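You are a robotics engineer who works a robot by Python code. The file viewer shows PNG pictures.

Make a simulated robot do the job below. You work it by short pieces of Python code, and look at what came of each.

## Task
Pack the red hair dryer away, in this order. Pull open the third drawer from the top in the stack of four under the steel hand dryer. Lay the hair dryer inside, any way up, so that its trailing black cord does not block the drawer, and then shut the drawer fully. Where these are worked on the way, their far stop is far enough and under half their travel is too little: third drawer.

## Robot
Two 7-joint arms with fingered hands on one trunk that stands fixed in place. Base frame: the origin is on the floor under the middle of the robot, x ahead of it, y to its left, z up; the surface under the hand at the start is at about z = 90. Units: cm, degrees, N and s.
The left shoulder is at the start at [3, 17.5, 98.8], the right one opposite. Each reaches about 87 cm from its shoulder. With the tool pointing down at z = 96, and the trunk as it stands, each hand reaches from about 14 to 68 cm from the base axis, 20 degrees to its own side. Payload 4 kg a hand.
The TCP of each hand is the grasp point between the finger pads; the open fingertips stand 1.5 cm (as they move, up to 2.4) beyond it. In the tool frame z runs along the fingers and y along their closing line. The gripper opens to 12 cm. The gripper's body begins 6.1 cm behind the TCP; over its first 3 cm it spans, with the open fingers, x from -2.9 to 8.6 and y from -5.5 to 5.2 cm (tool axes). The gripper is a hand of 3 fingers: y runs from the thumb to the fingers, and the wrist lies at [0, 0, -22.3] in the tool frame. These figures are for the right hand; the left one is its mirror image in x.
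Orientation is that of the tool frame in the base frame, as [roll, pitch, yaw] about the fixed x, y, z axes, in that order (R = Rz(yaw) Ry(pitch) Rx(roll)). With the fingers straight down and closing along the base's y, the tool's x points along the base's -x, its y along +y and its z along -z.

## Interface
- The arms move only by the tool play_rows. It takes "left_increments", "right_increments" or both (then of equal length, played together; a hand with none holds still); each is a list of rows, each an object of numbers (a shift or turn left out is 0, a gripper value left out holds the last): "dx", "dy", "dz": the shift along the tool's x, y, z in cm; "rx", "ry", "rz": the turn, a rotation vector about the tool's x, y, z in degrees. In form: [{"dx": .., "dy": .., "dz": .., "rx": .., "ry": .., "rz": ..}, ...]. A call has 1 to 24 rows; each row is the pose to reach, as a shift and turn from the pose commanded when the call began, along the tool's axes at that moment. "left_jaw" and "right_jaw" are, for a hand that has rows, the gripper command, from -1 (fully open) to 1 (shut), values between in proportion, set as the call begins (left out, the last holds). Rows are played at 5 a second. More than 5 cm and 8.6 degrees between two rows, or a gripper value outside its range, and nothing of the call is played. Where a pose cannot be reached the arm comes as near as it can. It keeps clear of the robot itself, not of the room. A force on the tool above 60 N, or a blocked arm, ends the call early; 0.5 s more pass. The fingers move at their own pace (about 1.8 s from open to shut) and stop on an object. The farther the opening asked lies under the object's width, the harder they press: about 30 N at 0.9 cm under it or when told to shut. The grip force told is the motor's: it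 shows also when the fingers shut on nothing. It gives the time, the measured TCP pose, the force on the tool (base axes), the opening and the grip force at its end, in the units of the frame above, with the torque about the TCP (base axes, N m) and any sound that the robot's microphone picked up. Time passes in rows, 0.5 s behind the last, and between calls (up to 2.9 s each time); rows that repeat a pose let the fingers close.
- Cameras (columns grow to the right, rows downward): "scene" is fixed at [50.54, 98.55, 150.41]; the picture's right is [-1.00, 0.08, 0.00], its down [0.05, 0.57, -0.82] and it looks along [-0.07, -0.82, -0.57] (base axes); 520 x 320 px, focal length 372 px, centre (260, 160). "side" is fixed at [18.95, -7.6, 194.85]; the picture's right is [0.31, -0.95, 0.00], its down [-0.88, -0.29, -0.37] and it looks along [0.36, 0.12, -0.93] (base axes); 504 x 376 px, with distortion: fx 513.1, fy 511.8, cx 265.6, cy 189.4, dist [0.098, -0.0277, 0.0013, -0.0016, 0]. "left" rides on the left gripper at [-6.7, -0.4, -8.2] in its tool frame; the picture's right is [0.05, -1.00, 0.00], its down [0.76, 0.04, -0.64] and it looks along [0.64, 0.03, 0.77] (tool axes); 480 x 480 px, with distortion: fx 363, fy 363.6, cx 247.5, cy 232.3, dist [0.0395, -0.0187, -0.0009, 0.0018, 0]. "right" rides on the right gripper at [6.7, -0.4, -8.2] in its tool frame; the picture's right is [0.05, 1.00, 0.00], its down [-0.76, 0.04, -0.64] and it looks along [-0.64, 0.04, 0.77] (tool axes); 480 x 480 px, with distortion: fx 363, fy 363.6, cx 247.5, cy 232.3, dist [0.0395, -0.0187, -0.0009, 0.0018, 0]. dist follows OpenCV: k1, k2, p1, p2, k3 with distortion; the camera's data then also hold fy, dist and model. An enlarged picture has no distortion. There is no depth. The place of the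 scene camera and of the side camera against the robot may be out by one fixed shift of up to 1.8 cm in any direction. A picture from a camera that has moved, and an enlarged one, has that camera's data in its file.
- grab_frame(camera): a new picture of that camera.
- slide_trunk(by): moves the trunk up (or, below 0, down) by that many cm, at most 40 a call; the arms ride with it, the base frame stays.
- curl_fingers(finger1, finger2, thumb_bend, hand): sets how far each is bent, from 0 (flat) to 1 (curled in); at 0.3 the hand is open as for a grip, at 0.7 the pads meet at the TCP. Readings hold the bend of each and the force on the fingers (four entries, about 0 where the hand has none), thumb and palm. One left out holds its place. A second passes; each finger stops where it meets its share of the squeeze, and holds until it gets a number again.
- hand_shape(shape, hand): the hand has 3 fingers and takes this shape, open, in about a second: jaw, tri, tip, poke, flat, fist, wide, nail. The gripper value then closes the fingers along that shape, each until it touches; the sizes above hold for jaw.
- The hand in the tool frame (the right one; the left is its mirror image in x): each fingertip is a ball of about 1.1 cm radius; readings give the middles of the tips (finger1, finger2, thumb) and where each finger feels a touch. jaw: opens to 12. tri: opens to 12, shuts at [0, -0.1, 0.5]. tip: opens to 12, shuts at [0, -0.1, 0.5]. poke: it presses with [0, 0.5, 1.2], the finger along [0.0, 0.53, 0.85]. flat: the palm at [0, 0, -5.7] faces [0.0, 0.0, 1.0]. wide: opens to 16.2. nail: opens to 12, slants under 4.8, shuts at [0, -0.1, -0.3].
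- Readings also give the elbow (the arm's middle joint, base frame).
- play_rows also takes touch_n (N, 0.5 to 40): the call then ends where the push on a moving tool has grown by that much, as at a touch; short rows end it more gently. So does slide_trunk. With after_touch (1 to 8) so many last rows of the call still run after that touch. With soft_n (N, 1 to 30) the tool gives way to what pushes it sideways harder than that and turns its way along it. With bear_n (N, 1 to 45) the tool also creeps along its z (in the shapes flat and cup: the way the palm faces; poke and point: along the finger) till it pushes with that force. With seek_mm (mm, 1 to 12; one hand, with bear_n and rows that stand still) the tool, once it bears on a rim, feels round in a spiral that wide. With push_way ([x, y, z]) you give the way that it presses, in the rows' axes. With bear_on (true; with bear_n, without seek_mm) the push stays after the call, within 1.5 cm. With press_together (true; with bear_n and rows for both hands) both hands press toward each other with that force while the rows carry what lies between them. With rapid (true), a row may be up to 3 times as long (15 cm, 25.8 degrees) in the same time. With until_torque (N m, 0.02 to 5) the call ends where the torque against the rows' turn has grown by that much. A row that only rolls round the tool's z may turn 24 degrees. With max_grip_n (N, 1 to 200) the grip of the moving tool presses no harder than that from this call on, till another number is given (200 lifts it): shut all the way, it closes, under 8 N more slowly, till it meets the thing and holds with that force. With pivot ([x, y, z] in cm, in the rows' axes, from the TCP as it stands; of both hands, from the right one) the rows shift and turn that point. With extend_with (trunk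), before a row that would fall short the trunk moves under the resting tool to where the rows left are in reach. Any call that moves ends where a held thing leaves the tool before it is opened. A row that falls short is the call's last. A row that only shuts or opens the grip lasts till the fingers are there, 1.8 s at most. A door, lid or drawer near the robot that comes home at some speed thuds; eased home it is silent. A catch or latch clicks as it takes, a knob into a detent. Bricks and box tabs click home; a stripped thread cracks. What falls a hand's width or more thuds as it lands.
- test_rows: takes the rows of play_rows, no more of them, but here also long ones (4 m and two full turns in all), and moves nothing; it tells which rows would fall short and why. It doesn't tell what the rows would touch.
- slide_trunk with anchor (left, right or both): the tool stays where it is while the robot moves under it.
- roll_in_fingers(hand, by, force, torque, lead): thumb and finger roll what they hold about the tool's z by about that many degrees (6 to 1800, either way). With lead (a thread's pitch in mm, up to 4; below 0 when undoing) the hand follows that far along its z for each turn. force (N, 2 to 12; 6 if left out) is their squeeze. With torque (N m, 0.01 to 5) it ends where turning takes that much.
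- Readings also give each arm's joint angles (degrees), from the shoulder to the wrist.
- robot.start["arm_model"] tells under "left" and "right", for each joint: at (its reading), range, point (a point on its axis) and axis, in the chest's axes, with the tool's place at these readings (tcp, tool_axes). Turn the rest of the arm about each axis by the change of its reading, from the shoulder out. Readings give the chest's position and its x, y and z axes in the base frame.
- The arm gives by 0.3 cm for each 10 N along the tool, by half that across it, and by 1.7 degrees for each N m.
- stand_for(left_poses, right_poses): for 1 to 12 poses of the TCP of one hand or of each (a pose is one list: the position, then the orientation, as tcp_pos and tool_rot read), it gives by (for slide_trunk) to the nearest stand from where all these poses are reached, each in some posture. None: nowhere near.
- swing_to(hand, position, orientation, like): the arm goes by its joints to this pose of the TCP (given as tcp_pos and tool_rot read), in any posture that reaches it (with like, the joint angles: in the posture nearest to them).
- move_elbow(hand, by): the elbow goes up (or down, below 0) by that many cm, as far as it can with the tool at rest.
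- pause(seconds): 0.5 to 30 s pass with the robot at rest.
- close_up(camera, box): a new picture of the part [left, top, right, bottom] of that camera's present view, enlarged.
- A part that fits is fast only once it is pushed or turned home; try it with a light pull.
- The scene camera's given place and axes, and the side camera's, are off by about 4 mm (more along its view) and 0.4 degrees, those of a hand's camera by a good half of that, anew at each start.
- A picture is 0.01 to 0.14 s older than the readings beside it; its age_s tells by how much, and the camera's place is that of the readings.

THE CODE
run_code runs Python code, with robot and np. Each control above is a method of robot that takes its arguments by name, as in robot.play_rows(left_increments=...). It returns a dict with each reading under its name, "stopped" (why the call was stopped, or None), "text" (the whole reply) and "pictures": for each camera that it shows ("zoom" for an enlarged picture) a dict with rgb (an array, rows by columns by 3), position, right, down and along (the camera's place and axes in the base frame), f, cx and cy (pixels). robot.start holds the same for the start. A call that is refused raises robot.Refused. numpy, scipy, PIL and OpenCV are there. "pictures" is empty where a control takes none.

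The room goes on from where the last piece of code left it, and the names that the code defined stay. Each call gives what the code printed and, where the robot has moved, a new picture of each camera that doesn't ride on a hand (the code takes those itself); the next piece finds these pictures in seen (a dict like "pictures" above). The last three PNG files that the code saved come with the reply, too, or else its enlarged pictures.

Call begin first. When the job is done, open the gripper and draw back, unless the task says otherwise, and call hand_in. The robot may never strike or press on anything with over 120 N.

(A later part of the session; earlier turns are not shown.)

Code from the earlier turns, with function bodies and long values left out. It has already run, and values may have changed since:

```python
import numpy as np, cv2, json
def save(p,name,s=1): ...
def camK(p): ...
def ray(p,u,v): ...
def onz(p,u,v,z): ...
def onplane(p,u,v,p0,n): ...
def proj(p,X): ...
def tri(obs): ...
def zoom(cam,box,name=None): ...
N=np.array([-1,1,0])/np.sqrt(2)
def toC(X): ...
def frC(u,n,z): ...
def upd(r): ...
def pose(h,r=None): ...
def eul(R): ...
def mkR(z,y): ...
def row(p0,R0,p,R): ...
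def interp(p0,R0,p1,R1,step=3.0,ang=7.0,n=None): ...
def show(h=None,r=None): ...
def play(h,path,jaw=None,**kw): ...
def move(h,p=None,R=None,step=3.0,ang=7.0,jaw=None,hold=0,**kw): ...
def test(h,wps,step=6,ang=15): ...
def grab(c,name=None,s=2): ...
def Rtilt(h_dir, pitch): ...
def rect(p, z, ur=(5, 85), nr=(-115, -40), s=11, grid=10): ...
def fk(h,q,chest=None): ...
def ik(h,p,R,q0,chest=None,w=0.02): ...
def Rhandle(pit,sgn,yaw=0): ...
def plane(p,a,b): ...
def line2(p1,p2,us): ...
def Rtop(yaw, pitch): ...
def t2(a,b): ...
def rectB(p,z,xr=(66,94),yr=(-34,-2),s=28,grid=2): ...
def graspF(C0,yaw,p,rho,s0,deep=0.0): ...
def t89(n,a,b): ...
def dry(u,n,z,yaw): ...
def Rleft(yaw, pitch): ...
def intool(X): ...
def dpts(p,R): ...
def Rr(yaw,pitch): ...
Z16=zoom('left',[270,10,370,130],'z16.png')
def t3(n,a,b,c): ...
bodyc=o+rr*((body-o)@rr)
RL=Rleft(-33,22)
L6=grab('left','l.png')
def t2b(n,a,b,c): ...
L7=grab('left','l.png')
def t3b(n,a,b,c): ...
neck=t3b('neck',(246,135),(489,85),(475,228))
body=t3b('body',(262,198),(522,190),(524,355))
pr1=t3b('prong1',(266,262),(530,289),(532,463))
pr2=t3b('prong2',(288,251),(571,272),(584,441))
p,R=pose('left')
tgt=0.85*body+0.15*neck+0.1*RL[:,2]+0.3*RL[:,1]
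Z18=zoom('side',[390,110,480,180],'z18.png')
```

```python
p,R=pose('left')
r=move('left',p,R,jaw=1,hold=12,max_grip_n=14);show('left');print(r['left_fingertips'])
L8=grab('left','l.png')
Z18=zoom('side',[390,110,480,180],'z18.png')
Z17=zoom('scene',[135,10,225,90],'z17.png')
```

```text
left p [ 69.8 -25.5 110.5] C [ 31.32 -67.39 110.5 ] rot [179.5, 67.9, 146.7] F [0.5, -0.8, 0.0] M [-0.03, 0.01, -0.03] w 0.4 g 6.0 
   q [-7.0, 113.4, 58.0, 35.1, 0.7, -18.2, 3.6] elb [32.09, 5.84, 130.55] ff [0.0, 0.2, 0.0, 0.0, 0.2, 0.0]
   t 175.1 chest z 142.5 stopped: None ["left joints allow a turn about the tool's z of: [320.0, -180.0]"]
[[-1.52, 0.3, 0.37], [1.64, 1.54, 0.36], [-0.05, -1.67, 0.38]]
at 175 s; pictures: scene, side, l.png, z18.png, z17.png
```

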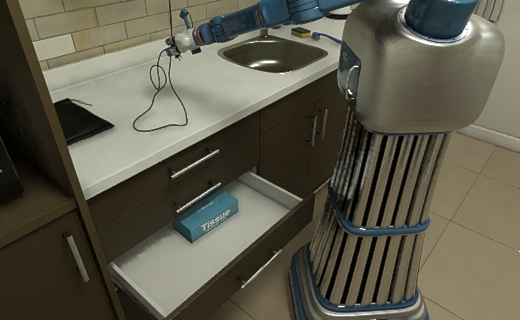

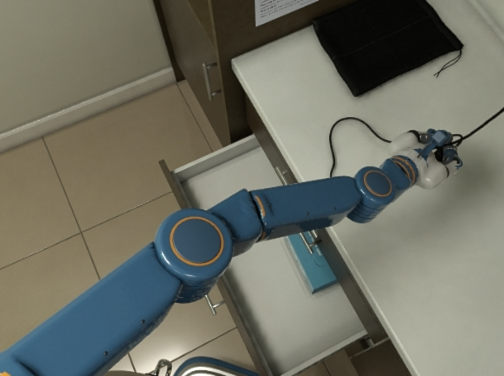

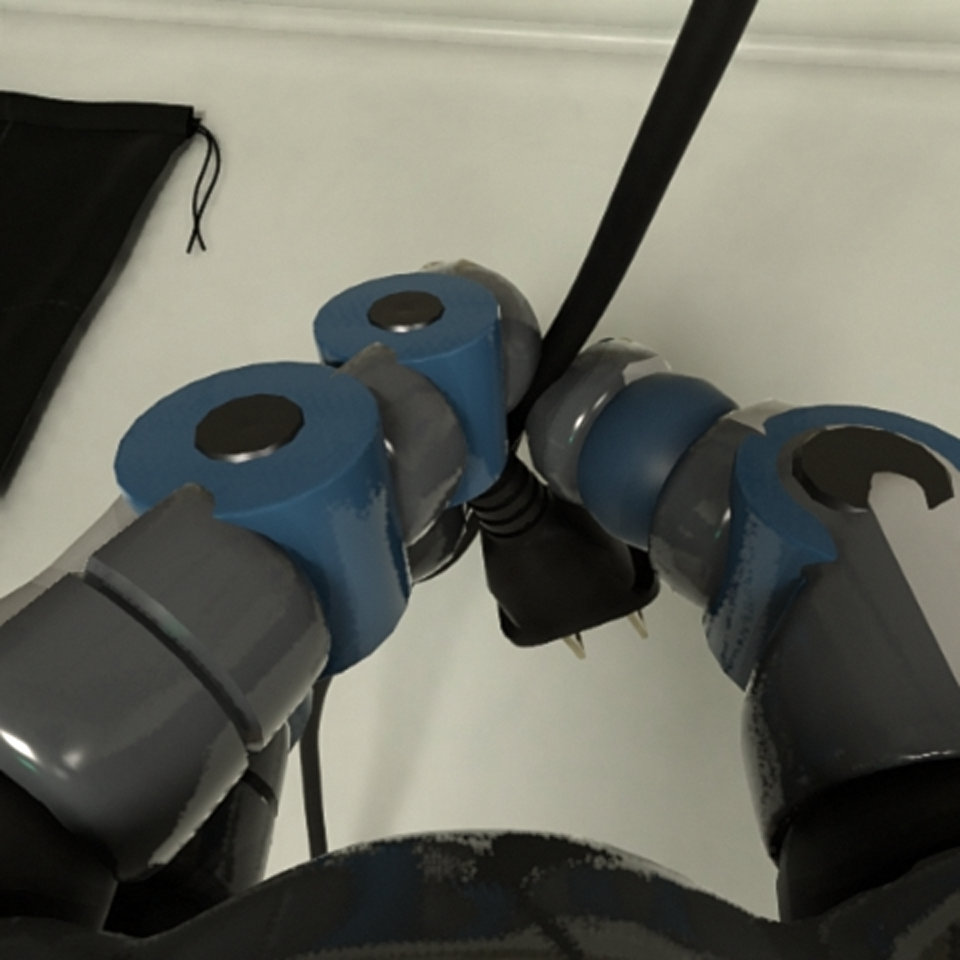

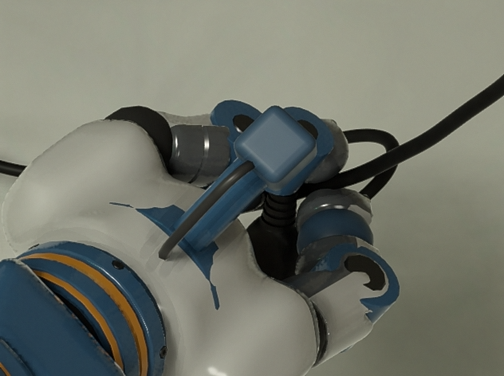

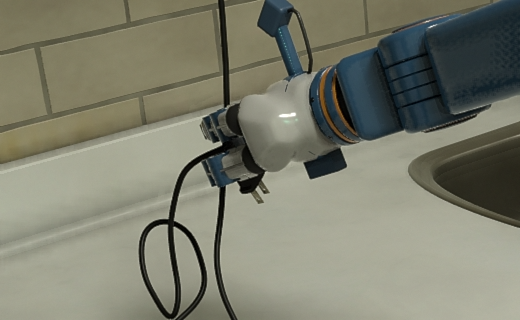

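```python
def move2(pl,Rl,pr,Rr_,step=1.5,ang=4,hold=0,**kw):
    a0,A0=pose('left');b0,B0=pose('right')
    pl=a0 if pl is None else np.array(pl,float);Rl=A0 if Rl is None else Rl;pr=b0 if pr is None else np.array(pr,float);Rr_=B0 if Rr_ is None else Rr_
    n=max(len(interp(a0,A0,pl,Rl,step,ang)),len(interp(b0,B0,pr,Rr_,step,ang)))
    PL=interp(a0,A0,pl,Rl,n=n);PR=interp(b0,B0,pr,Rr_,n=n);PL+=[PL[-1]]*hold;PR+=[PR[-1]]*hold
    for i in range(0,len(PL),24):
        a0,A0=pose('left');b0,B0=pose('right')
        r=upd(robot.play_rows(left_increments=[row(a0,A0,*x) for x in PL[i:i+24]],right_increments=[row(b0,B0,*x) for x in PR[i:i+24]],**kw))
        if r['stopped']: print('STOP',r['stopped']);break
    return r
r=upd(robot.pause(seconds=1.5));show('left');print(r['left_fingertips'])
r=upd(robot.slide_trunk(by=4.5))
pl=frC(34,-60,136);pr=frC(37,-45,196)
test('left',[(pl,RL)]);test('right',[(pr,Rr(5,-5))])
print(dpts(pr,Rr(5,-5)),dpts(*pose('right')))
```

```text
left p [ 69.8  -25.5  110.49] C [ 31.32 -67.39 110.49] rot [179.5, 67.9, 146.7] F [1.2, 0.4, 0.4] M [0.03, -0.01, 0.06] w 0.4 g 6.7 
   q [-7.0, 113.4, 58.0, 35.1, 0.7, -18.2, 3.6] elb [32.09, 5.84, 130.55] ff [0.1, 0.3, 0.0, 0.0, 0.2, 0.0]
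   t 177.0 chest z 142.5 stopped: None []
[[-1.52, 0.3, 0.37], [1.64, 1.54, 0.36], [-0.05, -1.67, 0.38]]
every row is in reach
left fingertips at the last pose, as now bent (base frame): [[67.5, -18.7, 137.1], [67.1, -17.1, 134.3], [65.8, -19.9, 135.8]]
every row is in reach
right fingertips at the last pose, as now bent (base frame): [[58.0, -1.4, 194.6], [57.7, -1.8, 197.7], [58.5, -9.7, 196.0]]
{'C': array([ 36.87, -44.89, 194.28]), 'nozzle': array([ 36.74, -44.79, 203.68]), 'rear': array([ 36.94, -44.95, 188.68]), 'E': array([ 29.55, -58.74, 193.14]), 'hend': array([ 30.7 , -56.48, 193.13])} {'C': array([ 35.58, -50.24, 174.91]), 'nozzle': array([ 39.41, -53.43, 182.88]), 'rear': array([ 33.3 , -48.35, 170.16]), 'E': array([ 27.39, -63.36, 172.2 ]), 'hend': array([ 28.6 , -61.15, 172.49])}
at 179 s; pictures: scene, side
```

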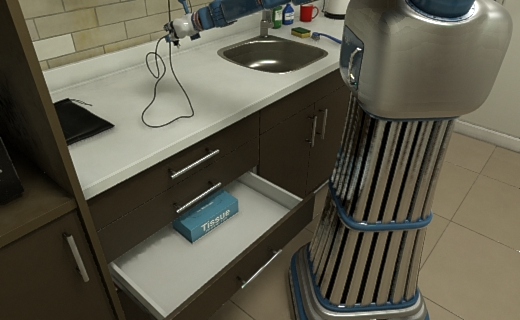

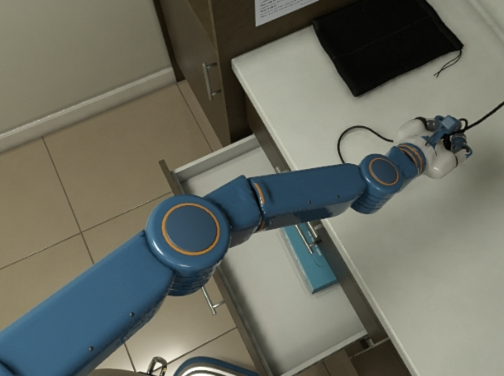

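```python
p,R=pose('left')
r=move('left',p,R,jaw=1,hold=8,max_grip_n=22);show('left');print(r['left_fingertips'])
L8=grab('left','l.png',1)
```

```text
left p [ 69.73 -25.39 115.21] C [ 31.35 -67.26 115.21] rot [179.5, 67.9, 146.7] F [0.2, -0.7, 0.5] M [-0.04, 0.02, 0.0] w 0.33 g 10.3 
   q [-6.8, 113.4, 58.1, 35.5, 0.5, -18.4, 3.5] elb [32.16, 6.45, 135.21] ff [0.1, 0.3, 0.0, 0.0, 0.0, 0.1]
   t 180.6 chest z 146.88 stopped: None ["left joints allow a turn about the tool's z of: [320.0, -180.0]"]
[[-1.52, 0.3, 0.37], [1.64, 1.33, 0.3], [-0.05, -1.67, 0.38]]
at 181 s; pictures: scene, side, l.png
```

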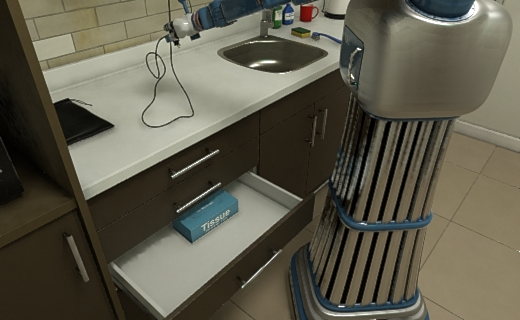

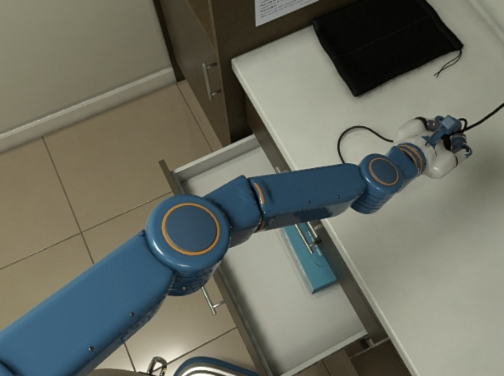

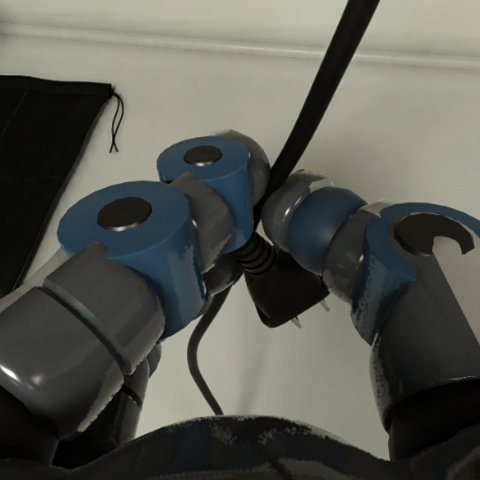

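```python
print(r['left_bend'])
b=r['left_bend']
r=upd(robot.curl_fingers(finger1=b[0],finger2=0.74,thumb_bend=0.72,hand='left'));show('left');print(r['left_fingertips'],r['left_bend'])
r=upd(robot.pause(seconds=1));show('left');print(r['left_fingertips'],r['left_bend'])
L8=grab('left','l.png',1)
```

```text
[0.74, 0.74, 0.67]
left p [ 69.73 -25.39 115.21] C [ 31.35 -67.26 115.21] rot [179.6, 68.0, 146.6] F [0.5, -0.3, 0.4] M [0.01, 0.0, 0.01] w 0.73 g 9.1 
   q [-6.8, 113.4, 58.0, 35.5, 0.6, -18.4, 3.5] elb [32.16, 6.45, 135.21] ff [0.0, 8.9, 0.0, 0.0, 9.4, 0.0]
   t 181.8 chest z 146.88 stopped: None []
[[-1.67, 0.57, 0.59], [1.34, 1.41, 0.83], [-0.06, -0.8, 0.07]] [0.67, 0.6, 0.74]
left p [ 69.73 -25.39 115.21] C [ 31.35 -67.26 115.21] rot [179.4, 67.9, 146.6] F [0.2, 0.6, 0.4] M [0.02, 0.0, -0.02] w 0.49 g 6.9 
   q [-6.8, 113.4, 58.1, 35.5, 0.5, -18.4, 3.5] elb [32.16, 6.45, 135.21] ff [0.0, 6.0, 0.0, 0.1, 7.4, 0.0]
   t 183.2 chest z 146.88 stopped: None []
[[-1.59, 0.23, 0.47], [2.22, 0.65, 0.65], [-0.02, -0.88, 0.13]] [0.74, 0.72, 0.74]
at 184 s; pictures: scene, side, l.png
```

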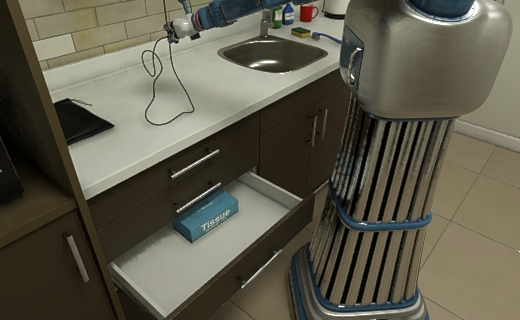

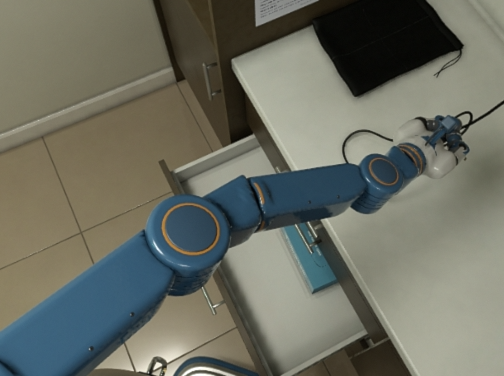

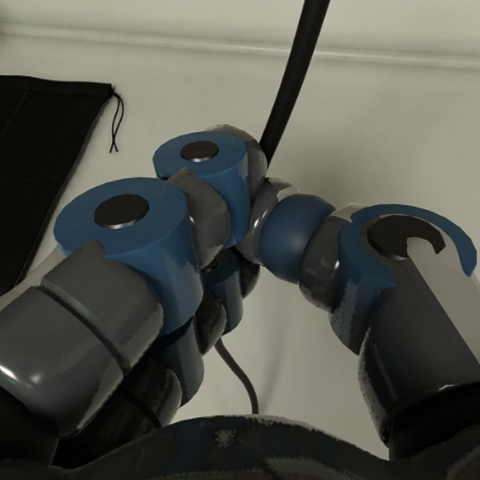

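```python
r=upd(robot.pause(seconds=1));show('left');print(r['left_fingertips'],r['left_bend'])
Z18=zoom('side',[410,95,500,165],'z18.png')
Z17=zoom('scene',[135,5,205,65],'z17.png')
Z16=zoom('left',[170,140,330,400],'z16.png')
```

```text
left p [ 69.73 -25.39 115.21] C [ 31.35 -67.26 115.21] rot [179.3, 67.9, 146.6] F [0.0, 0.6, -0.5] M [-0.02, -0.04, -0.02] w 0.49 g 6.5 
   q [-6.8, 113.4, 58.1, 35.5, 0.5, -18.4, 3.5] elb [32.16, 6.45, 135.21] ff [0.0, 5.5, 0.0, 0.1, 7.1, 0.1]
   t 184.6 chest z 146.88 stopped: None []
[[-1.57, 0.39, 0.48], [2.37, 0.61, 0.49], [0.03, -0.67, -0.01]] [0.74, 0.73, 0.78]
at 185 s; pictures: scene, side, z18.png, z17.png, z16.png
```

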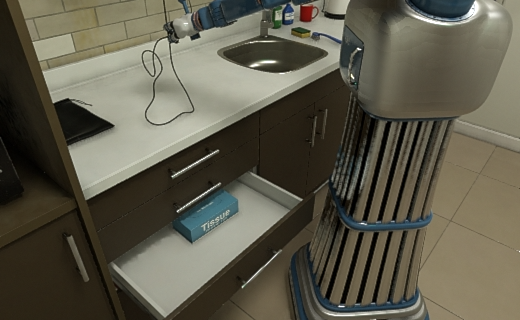

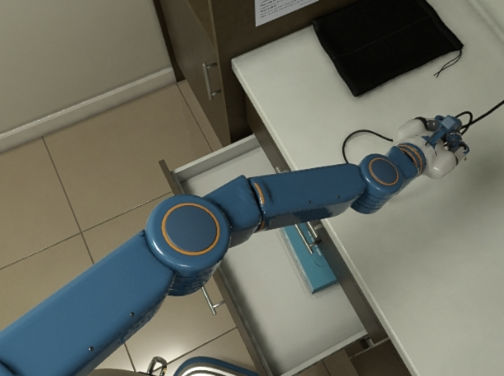

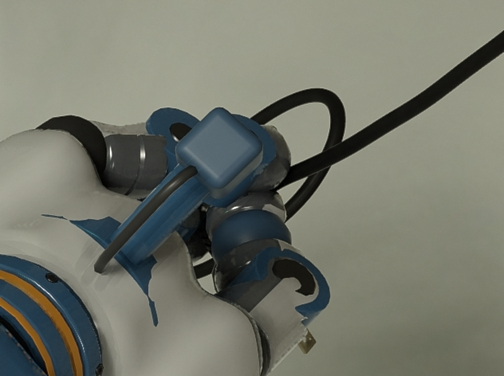

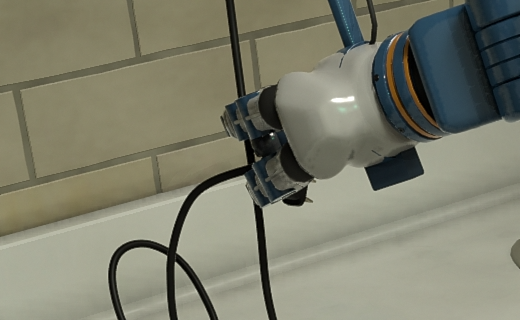

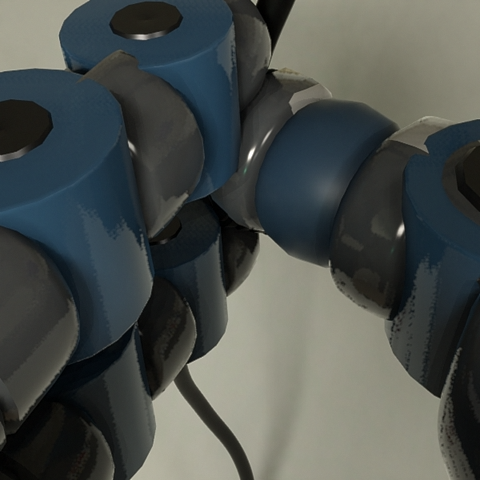

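```python
r=move2(pl,RL,pr,Rr(5,-5),step=1.0,ang=2,hold=3);show();print(r['left_fingertips'],r['left_bend'])
L8=grab('left','l.png',1)
Z17=zoom('scene',[130,0,260,110],'z17.png')
```

```text
left p [ 66.44 -18.49 135.99] C [ 33.91 -60.05 135.99] rot [179.5, 67.9, 146.9] F [0.1, -0.1, 0.3] M [0.01, -0.02, 0.02] w 0.49 g 5.7 
   q [7.0, 78.8, 55.2, 84.2, 28.4, -37.7, -6.4] elb [36.42, 20.16, 151.26] ff [0.1, 4.6, 0.0, 0.1, 6.6, 0.1]
right p [ 58.01  -5.77 196.13] C [ 36.94 -45.1  196.13] rot [-3.8, 85.1, 1.1] F [0.7, 0.7, -4.6] M [0.2, 0.1, -0.01] w 5.88 g 28.0 
   q [-43.1, 15.0, -7.4, 64.2, -75.3, 30.7, -36.8] elb [12.06, -20.9, 179.24] ff [13.2, 14.8, 0.1, 0.0, 28.2, 0.0]
   t 191.2 chest z 147.39 stopped: None ["left joints allow a turn about the tool's z of: [360.0, -230.0]", "right joints allow a turn about the tool's z of: [210.0, -130.0]"]
[[-1.57, 0.39, 0.48], [2.37, 0.61, 0.49], [0.03, -0.67, -0.01]] [0.73, 0.74, 0.78]
at 191 s; pictures: scene, side, l.png, z17.png
```

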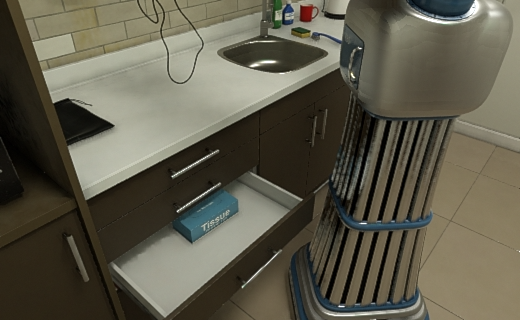

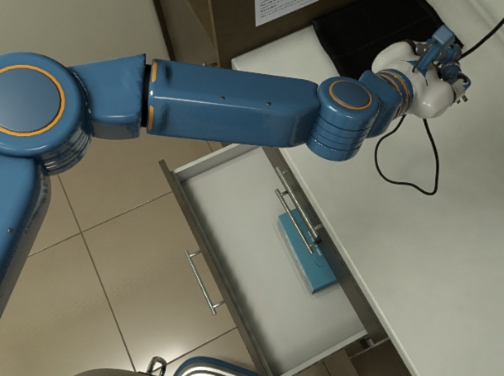

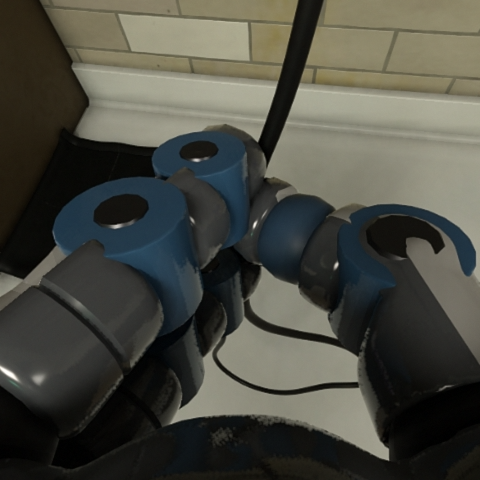

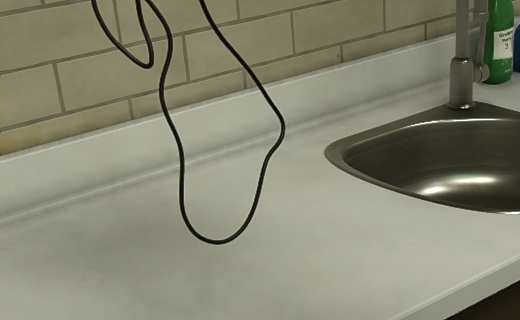

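```python
X,e=tri([(Z17,218,243),(seen['side'],428,194)]);print('loop bottom',toC(X),e)
pl=frC(59,-36,136);Rl=Rleft(-10,25);pr=frC(52,-25,194);Rq=Rr(25,-10)
print(dpts(pr,Rq))
test('left',[(pl,Rl)]);test('right',[(pr,Rq)])
r=move2(pl,Rl,pr,Rq,step=1.0,ang=2,hold=5);show();print(r['left_fingertips'],r['left_bend'])
L8=grab('left','l.png',1)
```

```text
loop bottom [ 28.28 -67.05  96.58] [1.28, 1.28]
{'C': array([ 51.98, -24.99, 192.27]), 'nozzle': array([ 51.06, -24.66, 201.62]), 'rear': array([ 52.53, -25.19, 186.71]), 'E': array([ 49.93, -40.54, 191.42]), 'hend': array([ 50.23, -38.02, 191.36])}
every row is in reach
left fingertips at the last pose, as now bent (base frame): [[68.5, 16.4, 137.2], [66.9, 16.9, 133.6], [67.2, 15.5, 136.0]]
every row is in reach
right fingertips at the last pose, as now bent (base frame): [[53.4, 23.4, 192.6], [52.9, 22.8, 195.7], [56.5, 15.7, 194.1]]
left p [ 67.07  16.41 135.78] C [ 59.03 -35.82 135.78] rot [-179.5, 65.2, 170.9] F [-0.7, -0.4, -0.7] M [0.02, -0.01, -0.01] w 0.48 g 5.3 
   q [45.0, 59.3, 58.9, 106.5, 26.3, -38.6, 1.5] elb [26.04, 40.34, 154.77] ff [0.1, 4.5, 0.0, 0.1, 6.5, 0.1]
right p [ 54.39  19.43 194.11] C [ 52.2  -24.72 194.11] rot [2.0, 79.8, 26.7] F [-1.3, 0.3, -4.2] M [0.18, 0.12, -0.02] w 5.88 g 27.6 
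   q [-54.2, 32.9, -3.4, 54.2, -85.1, 24.8, -21.8] elb [15.55, -10.45, 176.93] ff [14.5, 15.1, 0.0, 0.0, 29.5, 0.0]
   t 200.5 chest z 146.89 stopped: None ["left joints allow a turn about the tool's z of: [360.0, -240.0]", "right joints allow a turn about the tool's z of: [290.0, -150.0]"]
[[-1.57, 0.39, 0.48], [2.37, 0.61, 0.49], [0.03, -0.67, -0.01]] [0.73, 0.74, 0.78]
at 201 s; pictures: scene, side, l.png
```

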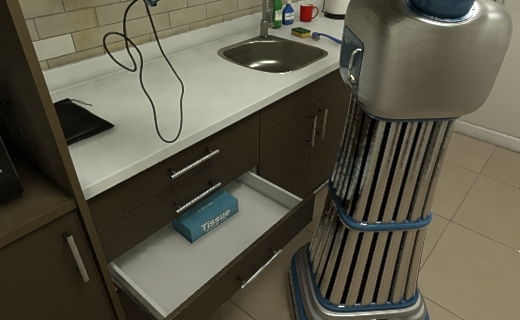

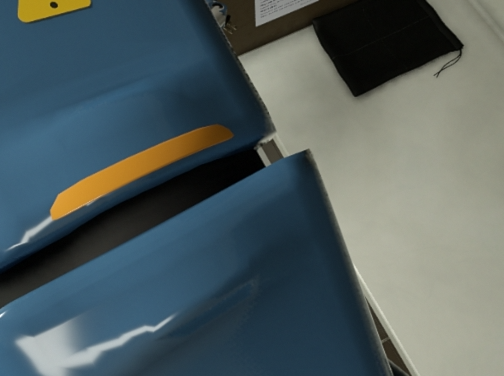

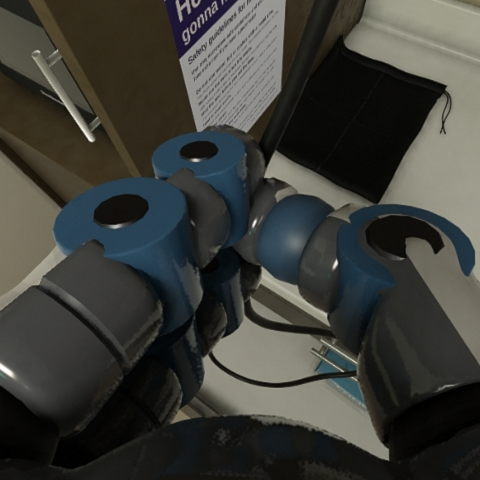

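```python
Z17=zoom('scene',[60,0,290,150],'z17.png')
Z16=zoom('left',[180,260,400,440],'z16.png')
```

```text
at 201 s; pictures: z17.png, z16.png
```

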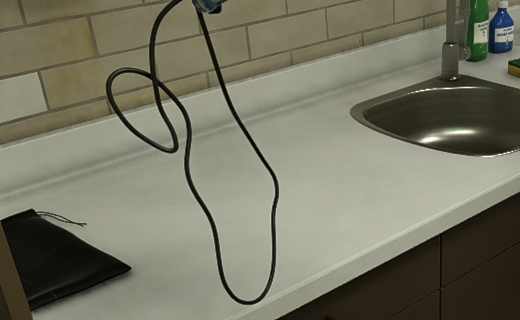

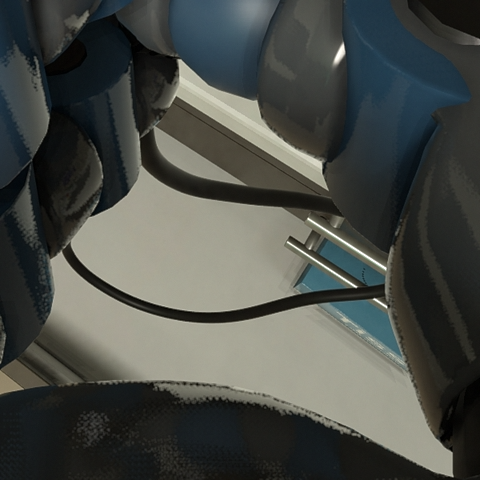

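```python
def dens(pts,n=12):
    pts=np.array(pts,float);return np.concatenate([np.linspace(pts[i],pts[i+1],n,endpoint=False) for i in range(len(pts)-1)]+[pts[-1:]])
def match(pa,ca,pb,cb,tol=0.5):
    cb=dens(cb)
    for a in ca:
        res=[tri([(pa,*a),(pb,*b)]) for b in cb];e=np.array([x[1][0] for x in res])
        out=[(tuple(cb[i].astype(int)),toC(res[i][0]).round(1).tolist(),e[i]) for i in range(len(e)) if e[i]<tol and e[i]<=e[max(i-1,0)] and e[i]<e[min(i+1,len(e)-1)]+(1e-9 if i==len(e)-1 else 0)]
        print(a,[(tuple(map(int,o[0])),o[1],float(o[2])) for o in out])
sc=[(180,0),(155,35),(156,85),(176,148),(140,135),(108,90),(125,70),(165,90),(188,130),(190,180),(215,235),(222,280),(247,303),(272,270),(275,185),(235,115),(200,20)]
match(Z16,[(150,150),(240,195),(330,205),(68,250),(120,300),(210,318),(300,297),(385,291)],Z17,sc,tol=0.8)
```

```text
(150, 150) [((202, 207), [61.5, -37.8, 112.7], 0.06), ((214, 59), [58.8, -35.0, 128.5], 0.08)]
(240, 195) [((228, 285), [58.1, -40.7, 100.0], 0.02), ((229, 99), [57.0, -36.2, 123.9], 0.03)]
(330, 205) [((247, 303), [53.3, -44.5, 93.7], 0.01), ((238, 120), [54.8, -38.1, 120.5], 0.06)]
(68, 250) [((226, 283), [63.3, -32.9, 105.7], 0.01), ((226, 91), [59.6, -32.5, 126.1], 0.04)]
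(120, 300) [((253, 294), [60.2, -32.5, 103.0], 0.03), ((245, 132), [58.4, -32.3, 121.6], 0.03)]
(210, 318) [((272, 270), [56.1, -34.2, 103.8], 0.03), ((258, 155), [56.1, -33.5, 118.1], 0.06)]
(300, 297) [((273, 241), [53.1, -37.2, 105.3], 0.0), ((265, 167), [53.8, -35.9, 115.4], 0.04)]
(385, 291) [((274, 192), [50.8, -38.7, 110.6], 0.02)]
at 201 s; pictures: none, as the robot has not moved
```

```python
a,A=pose('left');b,B=pose('right')
r=move2(a+2*N,A,b+2*N,B,step=0.6,hold=1)
r=upd(robot.slide_trunk(by=-22));r=upd(robot.pause(seconds=1.5));show();print(r['left_fingertips'])
Z17=zoom('scene',[50,40,290,240],'z17.png')
```

```text
left p [ 65.63  17.68 113.82] C [ 58.91 -33.91 113.82] rot [-179.3, 65.2, 170.8] F [-0.5, 0.0, -0.4] M [-0.02, 0.02, -0.02] w 0.48 g 5.4 
   q [48.5, 58.5, 59.8, 109.7, 24.5, -38.5, 2.5] elb [24.88, 41.59, 133.37] ff [0.0, 4.7, 0.0, 0.1, 6.5, 0.1]
right p [ 53.09  20.85 172.09] C [ 52.28 -22.8  172.09] rot [1.7, 79.9, 26.5] F [-0.1, 0.4, -4.7] M [0.16, 0.16, 0.04] w 5.88 g 27.9 
   q [-56.5, 32.8, -3.8, 55.9, -88.3, 26.7, -18.1] elb [14.99, -9.82, 155.87] ff [14.5, 15.0, 0.1, 0.0, 29.3, 0.0]
   t 207.1 chest z 125.35 stopped: None []
[[-1.57, 0.39, 0.48], [2.37, 0.61, 0.49], [0.03, -0.67, -0.01]]
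at 207 s; pictures: scene, side, z17.png
```

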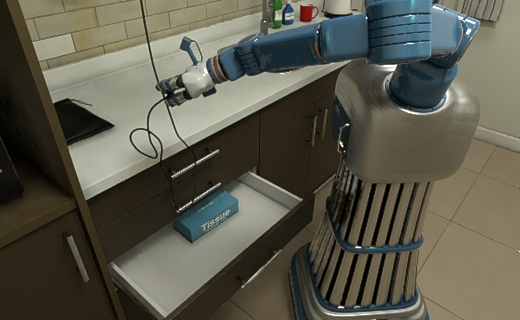

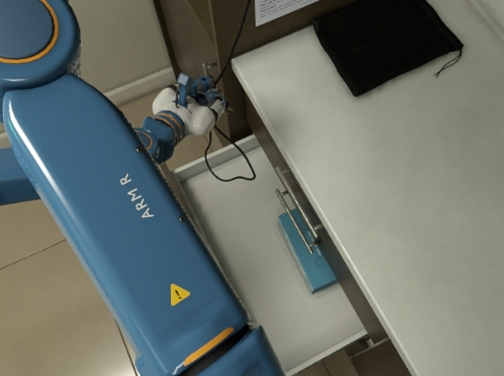

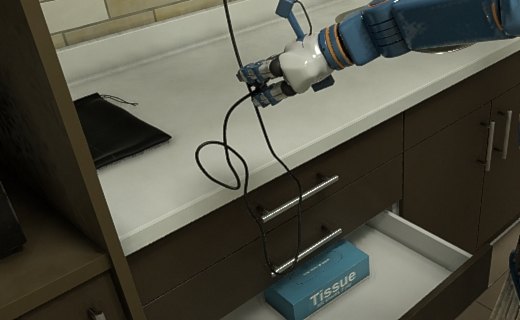

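```python
Z18=zoom('side',[150,50,290,200],'z18.png')
Z17=zoom('scene',[110,75,220,225],'z17.png')
```

```text
at 207 s; pictures: z18.png, z17.png
```

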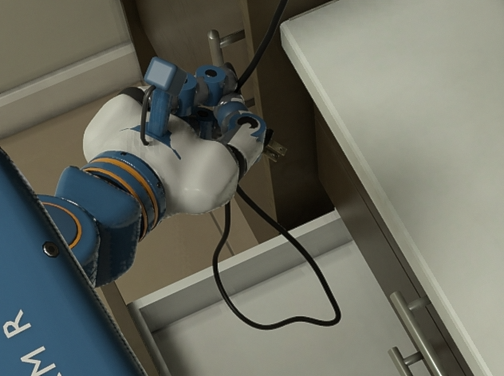

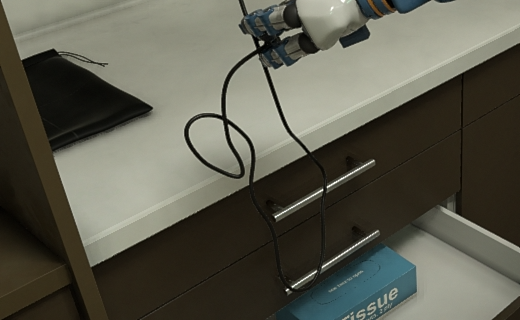

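```python
match(Z18,[(228,215),(215,265),(255,326),(300,320),(338,320),(300,250)],Z17,[(252,200),(274,235),(279,270),(297,289),(320,270),(325,175),(290,130),(265,70)],tol=1.0)
for uv in [(186,128),(240,176),(210,115)]:
    print(uv)
    for n in (-46,-42,-38,-34,-30,-26):
        X=onplane(Z17,*uv,frC(0,n,0),N);print('  ',toC(X),proj(Z18,X)[0].round())
```

```text
(228, 215) [((270, 229), [62.9, -32.7, 90.8], 0.03), ((301, 145), [57.6, -31.4, 100.8], 0.02)]
(215, 265) [((292, 284), [62.6, -30.4, 83.0], 0.04), ((324, 190), [56.9, -29.2, 94.8], 0.02)]
(255, 326) [((320, 270), [56.6, -31.8, 80.4], 0.46)]
(300, 320) [((304, 282), [56.7, -36.2, 75.8], 0.01), ((322, 230), [53.5, -35.1, 83.7], 0.01)]
(338, 320) [((292, 284), [56.1, -40.1, 72.8], 0.03), ((324, 190), [50.4, -37.6, 87.4], 0.01)]
(300, 250) [((272, 232), [59.3, -38.0, 85.4], 0.03), ((304, 148), [53.9, -35.9, 96.7], 0.06)]
(186, 128)
   [ 63.62 -46.   100.19] [354.  94.]
   [ 65.71 -42.   102.71] [300.  77.]
   [ 67.8  -38.   105.22] [244.  60.]
   [ 69.89 -34.   107.73] [185.  41.]
   [ 71.99 -30.   110.24] [123.  21.]
   [ 74.08 -26.   112.76] [59.  1.]
(240, 176)
   [ 57.58 -46.    89.9 ] [385. 207.]
   [ 59.97 -42.    92.93] [333. 188.]
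   [ 62.37 -38.    95.95] [279. 168.]
   [ 64.76 -34.    98.98] [223. 147.]
   [ 67.15 -30.   102.01] [163. 125.]
   [ 69.55 -26.   105.04] [101. 101.]
(210, 115)
   [ 60.09 -46.   100.47] [373. 124.]
   [ 62.35 -42.   102.97] [317. 106.]
   [ 64.62 -38.   105.46] [260.  87.]
   [ 66.89 -34.   107.96] [200.  67.]
   [ 69.16 -30.   110.46] [137.  47.]
   [ 71.43 -26.   112.96] [72. 25.]
at 207 s; pictures: none, as the robot has not moved
```

```python
r=upd(robot.slide_trunk(by=-22))
a,A=pose('left');b,B=pose('right')
r=move2(frC(60,-38,86),Rleft(-10,30),b+(frC(60,-38,86)-a),B,step=0.6,ang=1,hold=4);show();print(r['left_fingertips'])
Z17=zoom('scene',[90,120,270,300],'z17.png')
Z18=zoom('side',[150,80,330,260],'z18.png')
```

```text
left p [69.19 15.67 85.9 ] C [ 60.01 -37.84  85.9 ] rot [179.9, 60.1, 170.3] F [0.1, -0.8, -0.3] M [0.0, -0.02, 0.03] w 0.48 g 5.2 
   q [39.9, 65.4, 53.0, 97.8, 29.1, -36.1, -2.4] elb [29.04, 38.02, 108.47] ff [0.0, 4.6, 0.0, 0.0, 6.3, 0.0]
right p [ 56.47  18.7  144.16] C [ 53.15 -26.71 144.16] rot [1.9, 79.8, 26.8] F [-0.4, 0.4, -4.1] M [0.12, 0.11, 0.0] w 5.88 g 27.5 
   q [-54.0, 30.4, -8.9, 69.0, -113.4, 21.6, 11.4] elb [15.11, -11.75, 133.73] ff [14.2, 14.9, 0.1, 0.0, 29.2, 0.0]
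   t 214.3 chest z 103.27 stopped: None ["left joints allow a turn about the tool's z of: [360.0, -240.0]", "right joints allow a turn about the tool's z of: [180.0, -260.0]"]
[[-1.57, 0.39, 0.48], [2.37, 0.61, 0.49], [0.03, -0.67, -0.01]]
at 214 s; pictures: scene, side, z17.png, z18.png
```

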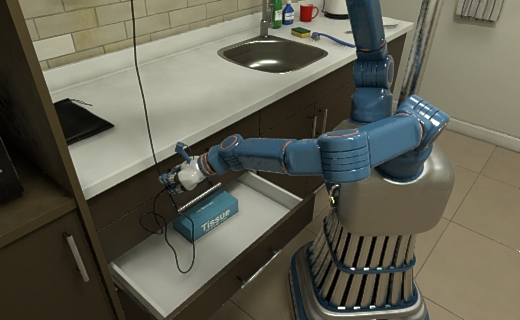

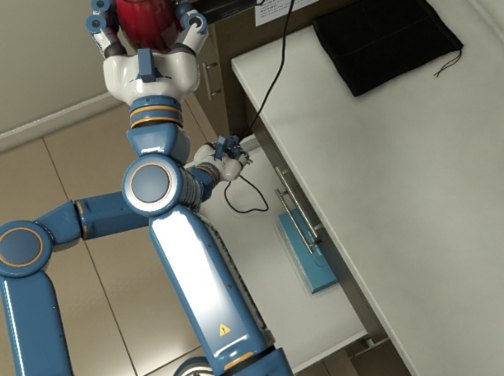

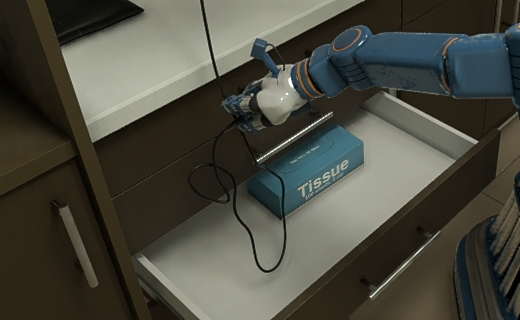

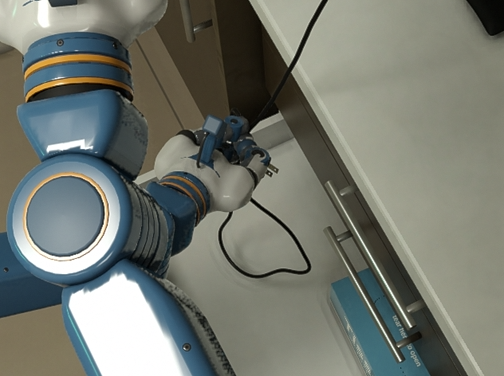

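```python
pl=frC(59,-33,75);Rl=Rleft(-10,40);pr=frC(50,-24,132);Rq=Rr(25,15)
print(dpts(pr,Rq))
r=move2(pl,Rl,pr,Rq,step=0.7,ang=1.5,hold=4);show();print(r['left_fingertips'])
Z17=zoom('scene',[90,140,270,320],'z17.png')
Z18=zoom('side',[150,100,330,280],'z18.png')
```

```text
{'C': array([ 49.3 , -23.74, 130.44]), 'nozzle': array([ 52.17, -24.79, 139.33]), 'rear': array([ 47.59, -23.12, 125.15]), 'E': array([ 46.61, -39.06, 128.24]), 'hend': array([ 46.94, -36.55, 128.43])}
left p [65.17 18.18 75.07] C [ 58.94 -33.23  75.07] rot [179.5, 49.8, 169.3] F [0.2, -0.2, -1.1] M [0.0, -0.01, -0.01] w 0.51 g 6.0 
   q [42.1, 69.5, 44.9, 97.8, 30.2, -33.3, -4.1] elb [28.54, 39.29, 104.98] ff [0.1, 4.7, 0.0, 0.1, 7.5, 0.0]
right p [ 52.73  18.29 132.12] C [ 50.22 -24.35 132.12] rot [-179.3, 74.7, -154.2] F [-0.2, 0.8, -4.1] M [0.12, 0.06, -0.02] w 5.88 g 28.4 
   q [-52.7, 25.0, -2.5, 81.0, -70.7, 30.5, -27.3] elb [13.86, -14.8, 134.8] ff [13.9, 15.0, 0.1, 0.1, 29.3, 0.1]
   t 219.9 chest z 103.1 stopped: None ["left joints allow a turn about the tool's z of: [360.0, -240.0]", "right joints allow a turn about the tool's z of: [260.0, -140.0]"]
[[-1.57, 0.39, 0.48], [2.48, 0.41, 0.42], [0.02, -0.42, -0.24]]
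at 220 s; pictures: scene, side, z17.png, z18.png
```

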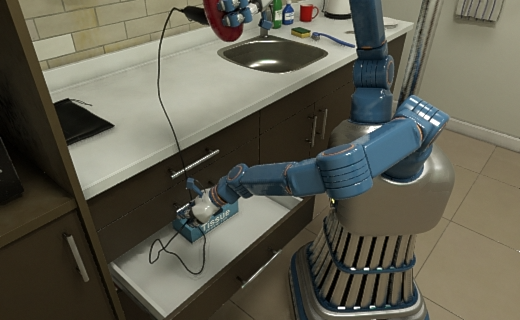

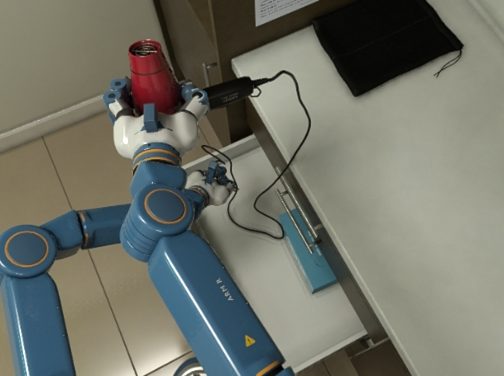

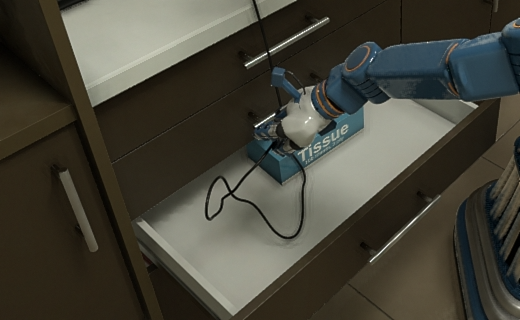

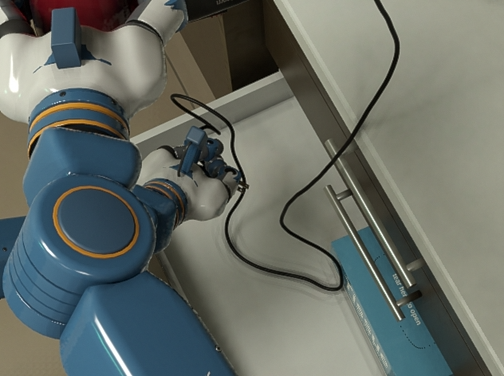

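```python
sc=[(272,145),(235,188),(222,200),(220,210),(208,218),(208,195),(220,178),(232,195),(255,205),(275,232),(292,237),(302,220),(304,175),(290,145),(279,115),(272,85),(255,0)]
match(Z18,[(218,133),(175,98),(230,125),(245,183),(228,220),(270,270),(338,288),(320,247),(283,222),(325,172)],Z17,sc,tol=1.0)
```

```text
(218, 133) [((238, 184), [65.4, -35.4, 68.2], 0.04), ((220, 210), [68.2, -36.7, 63.2], 0.69), ((233, 195), [66.4, -35.7, 66.0], 0.02), ((272, 85), [57.6, -33.2, 85.5], 0.02)]
(175, 98) [((222, 200), [70.8, -32.1, 71.6], 0.19), ((220, 207), [71.3, -32.1, 70.3], 0.27), ((214, 214), [72.1, -32.5, 69.2], 0.03), ((225, 185), [69.6, -31.9, 74.0], 0.03), ((267, 63), [60.1, -29.9, 92.7], 0.02)]
(230, 125) [((222, 200), [67.5, -37.9, 64.4], 0.01), ((218, 211), [68.5, -38.2, 62.2], 0.01), ((226, 186), [66.4, -37.6, 66.9], 0.04), ((267, 63), [56.7, -34.5, 88.4], 0.14)]
(245, 183) [((272, 145), [57.0, -35.6, 70.5], 0.51), ((258, 209), [61.7, -36.9, 57.5], 0.05), ((283, 127), [55.3, -34.8, 74.0], 0.03)]
(228, 220) [((283, 234), [59.9, -33.0, 52.0], 0.01), ((301, 170), [55.0, -31.7, 65.6], 0.04)]
(270, 270) [((302, 220), [52.5, -36.1, 46.6], 0.51)]
(338, 288) [((290, 236), [49.3, -45.8, 30.7], 0.08), ((303, 193), [46.1, -43.7, 43.3], 0.03)]
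(320, 247) [((271, 227), [54.2, -45.0, 39.1], 0.05), ((294, 155), [48.6, -41.8, 57.9], 0.05)]
(283, 222) [((268, 223), [57.7, -40.6, 47.2], 0.03), ((291, 147), [51.8, -38.0, 64.7], 0.05)]
(325, 172) [((227, 195), [60.4, -48.8, 51.5], 0.02), ((220, 210), [61.9, -49.8, 47.7], 0.23), ((229, 190), [60.0, -48.6, 52.5], 0.01), ((269, 70), [50.4, -43.2, 78.9], 0.14)]
at 220 s; pictures: none, as the robot has not moved
```

```python
pl=frC(57,-36,62);Rl=Rleft(-10,55);pr=frC(46,-20,130);Rq=Rr(25,20)
test('left',[(pl,Rl),(frC(57,-36,51.5),Rleft(-10,66))])
r=move2(pl,Rl,pr,Rq,step=0.7,ang=1.5,hold=4);show();print(r['left_fingertips'])
Z17=zoom('scene',[90,160,250,320],'z17.png')
Z18=zoom('side',[160,110,320,270],'z18.png')
L8=grab('left','l.png',1)
```

```text
every row is in reach
left fingertips at the last pose, as now bent (base frame): [[67.5, 15.1, 51.6], [63.8, 15.8, 50.0], [65.6, 14.6, 51.7]]
STOP stopped in row 11 (left hand): the held thing left the tool; the commanded pose is now the measured one
left p [65.33 16.8  69.05] C [ 58.07 -34.32  69.05] rot [-179.9, 42.9, 169.8] F [0.5, 0.3, 0.1] M [-0.02, 0.01, -0.01] w 0.64 g 0.1 
   q [35.8, 74.3, 38.5, 89.5, 39.0, -30.6, -8.6] elb [31.12, 36.2, 102.62] ff [0.0, 0.0, 0.0, 0.0, 0.0, 0.0]
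right p [ 49.81  18.28 131.31] C [ 48.15 -22.3  131.31] rot [-179.5, 72.4, -154.3] F [0.4, -0.8, -3.7] M [0.13, 0.02, 0.01] w 5.88 g 27.7 
   q [-55.0, 22.0, -1.9, 85.4, -70.3, 33.6, -26.0] elb [12.16, -15.69, 135.27] ff [13.9, 15.0, 0.0, 0.0, 29.2, 0.1]
   t 222.4 chest z 102.9 stopped: stopped in row 11 (left hand): the held thing left the tool; the commanded pose is now the measured one ["left joints allow a turn about the tool's z of: [360.0, -240.0]", "right joints allow a turn about the tool's z of: [250.0, -150.0]", 'heard: thud', 'stopped in row 11 (left hand): the held thing left the tool; the commanded pose is now the measured one']
[[-1.59, 0.25, 0.49], [2.11, -0.17, 0.04], [-0.01, -1.23, 0.42]]
at 224 s; pictures: scene, side, z17.png, z18.png, l.png
```

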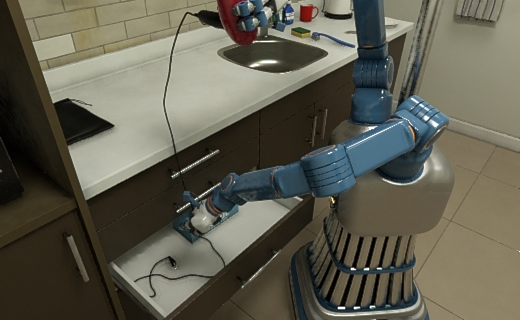

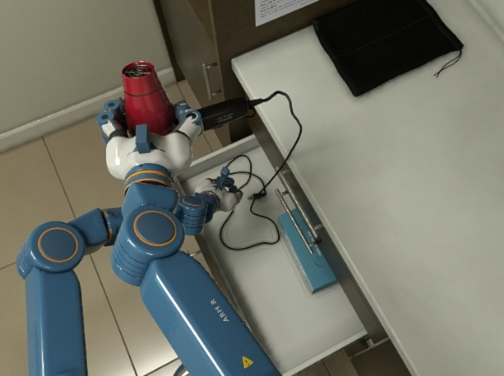

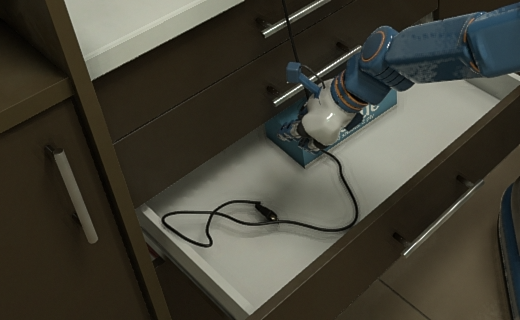

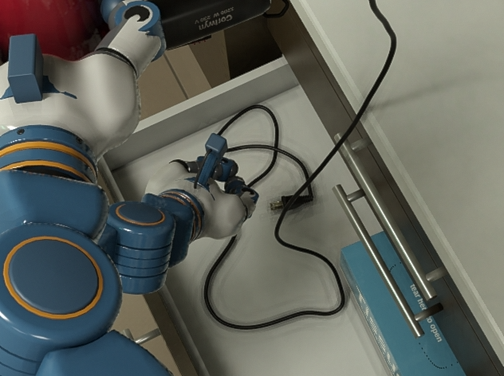

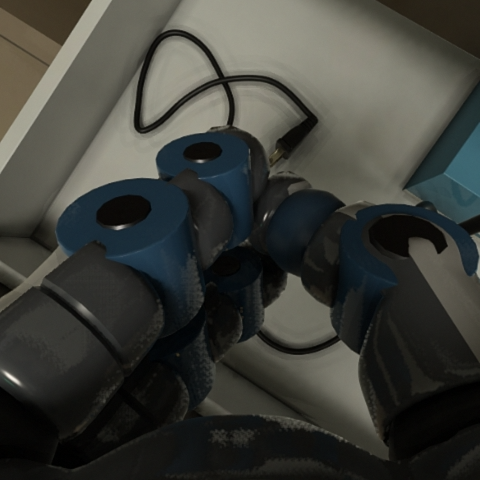

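```python
r=move('left',frC(58,-22,80),Rleft(-20,40),step=1.5)
test('left',[(frC(52,-6,82),Rleft(-50,15))])
r=move('left',frC(52,-6,82),Rleft(-50,15),step=2,jaw=-1,hold=6);show('left')
Z17=zoom('scene',[90,160,250,320],'z17.png')
Z18=zoom('side',[160,110,320,270],'z18.png')
L8=grab('left','l.png',2)
```

```text
every row is in reach
left fingertips at the last pose, as now bent (base frame): [[41.9, 32.0, 83.4], [40.6, 32.7, 80.0], [40.4, 31.6, 81.9]]
left p [41.13 32.55 81.96] C [52.1  -6.07 81.96] rot [-179.7, 75.3, 130.3] F [0.1, -0.6, 0.9] M [0.0, -0.01, 0.03] w 11.88 g 0.1 
   q [100.8, 67.8, 64.4, 110.0, 4.3, 38.2, -27.3] elb [0.4, 50.86, 102.77] ff [0.0, 0.1, 0.0, 0.0, 0.1, 0.0]
   t 230.2 chest z 102.86 stopped: None ["left joints allow a turn about the tool's z of: [200.0, -240.0]"]
at 230 s; pictures: scene, side, z17.png, z18.png, l.png
```

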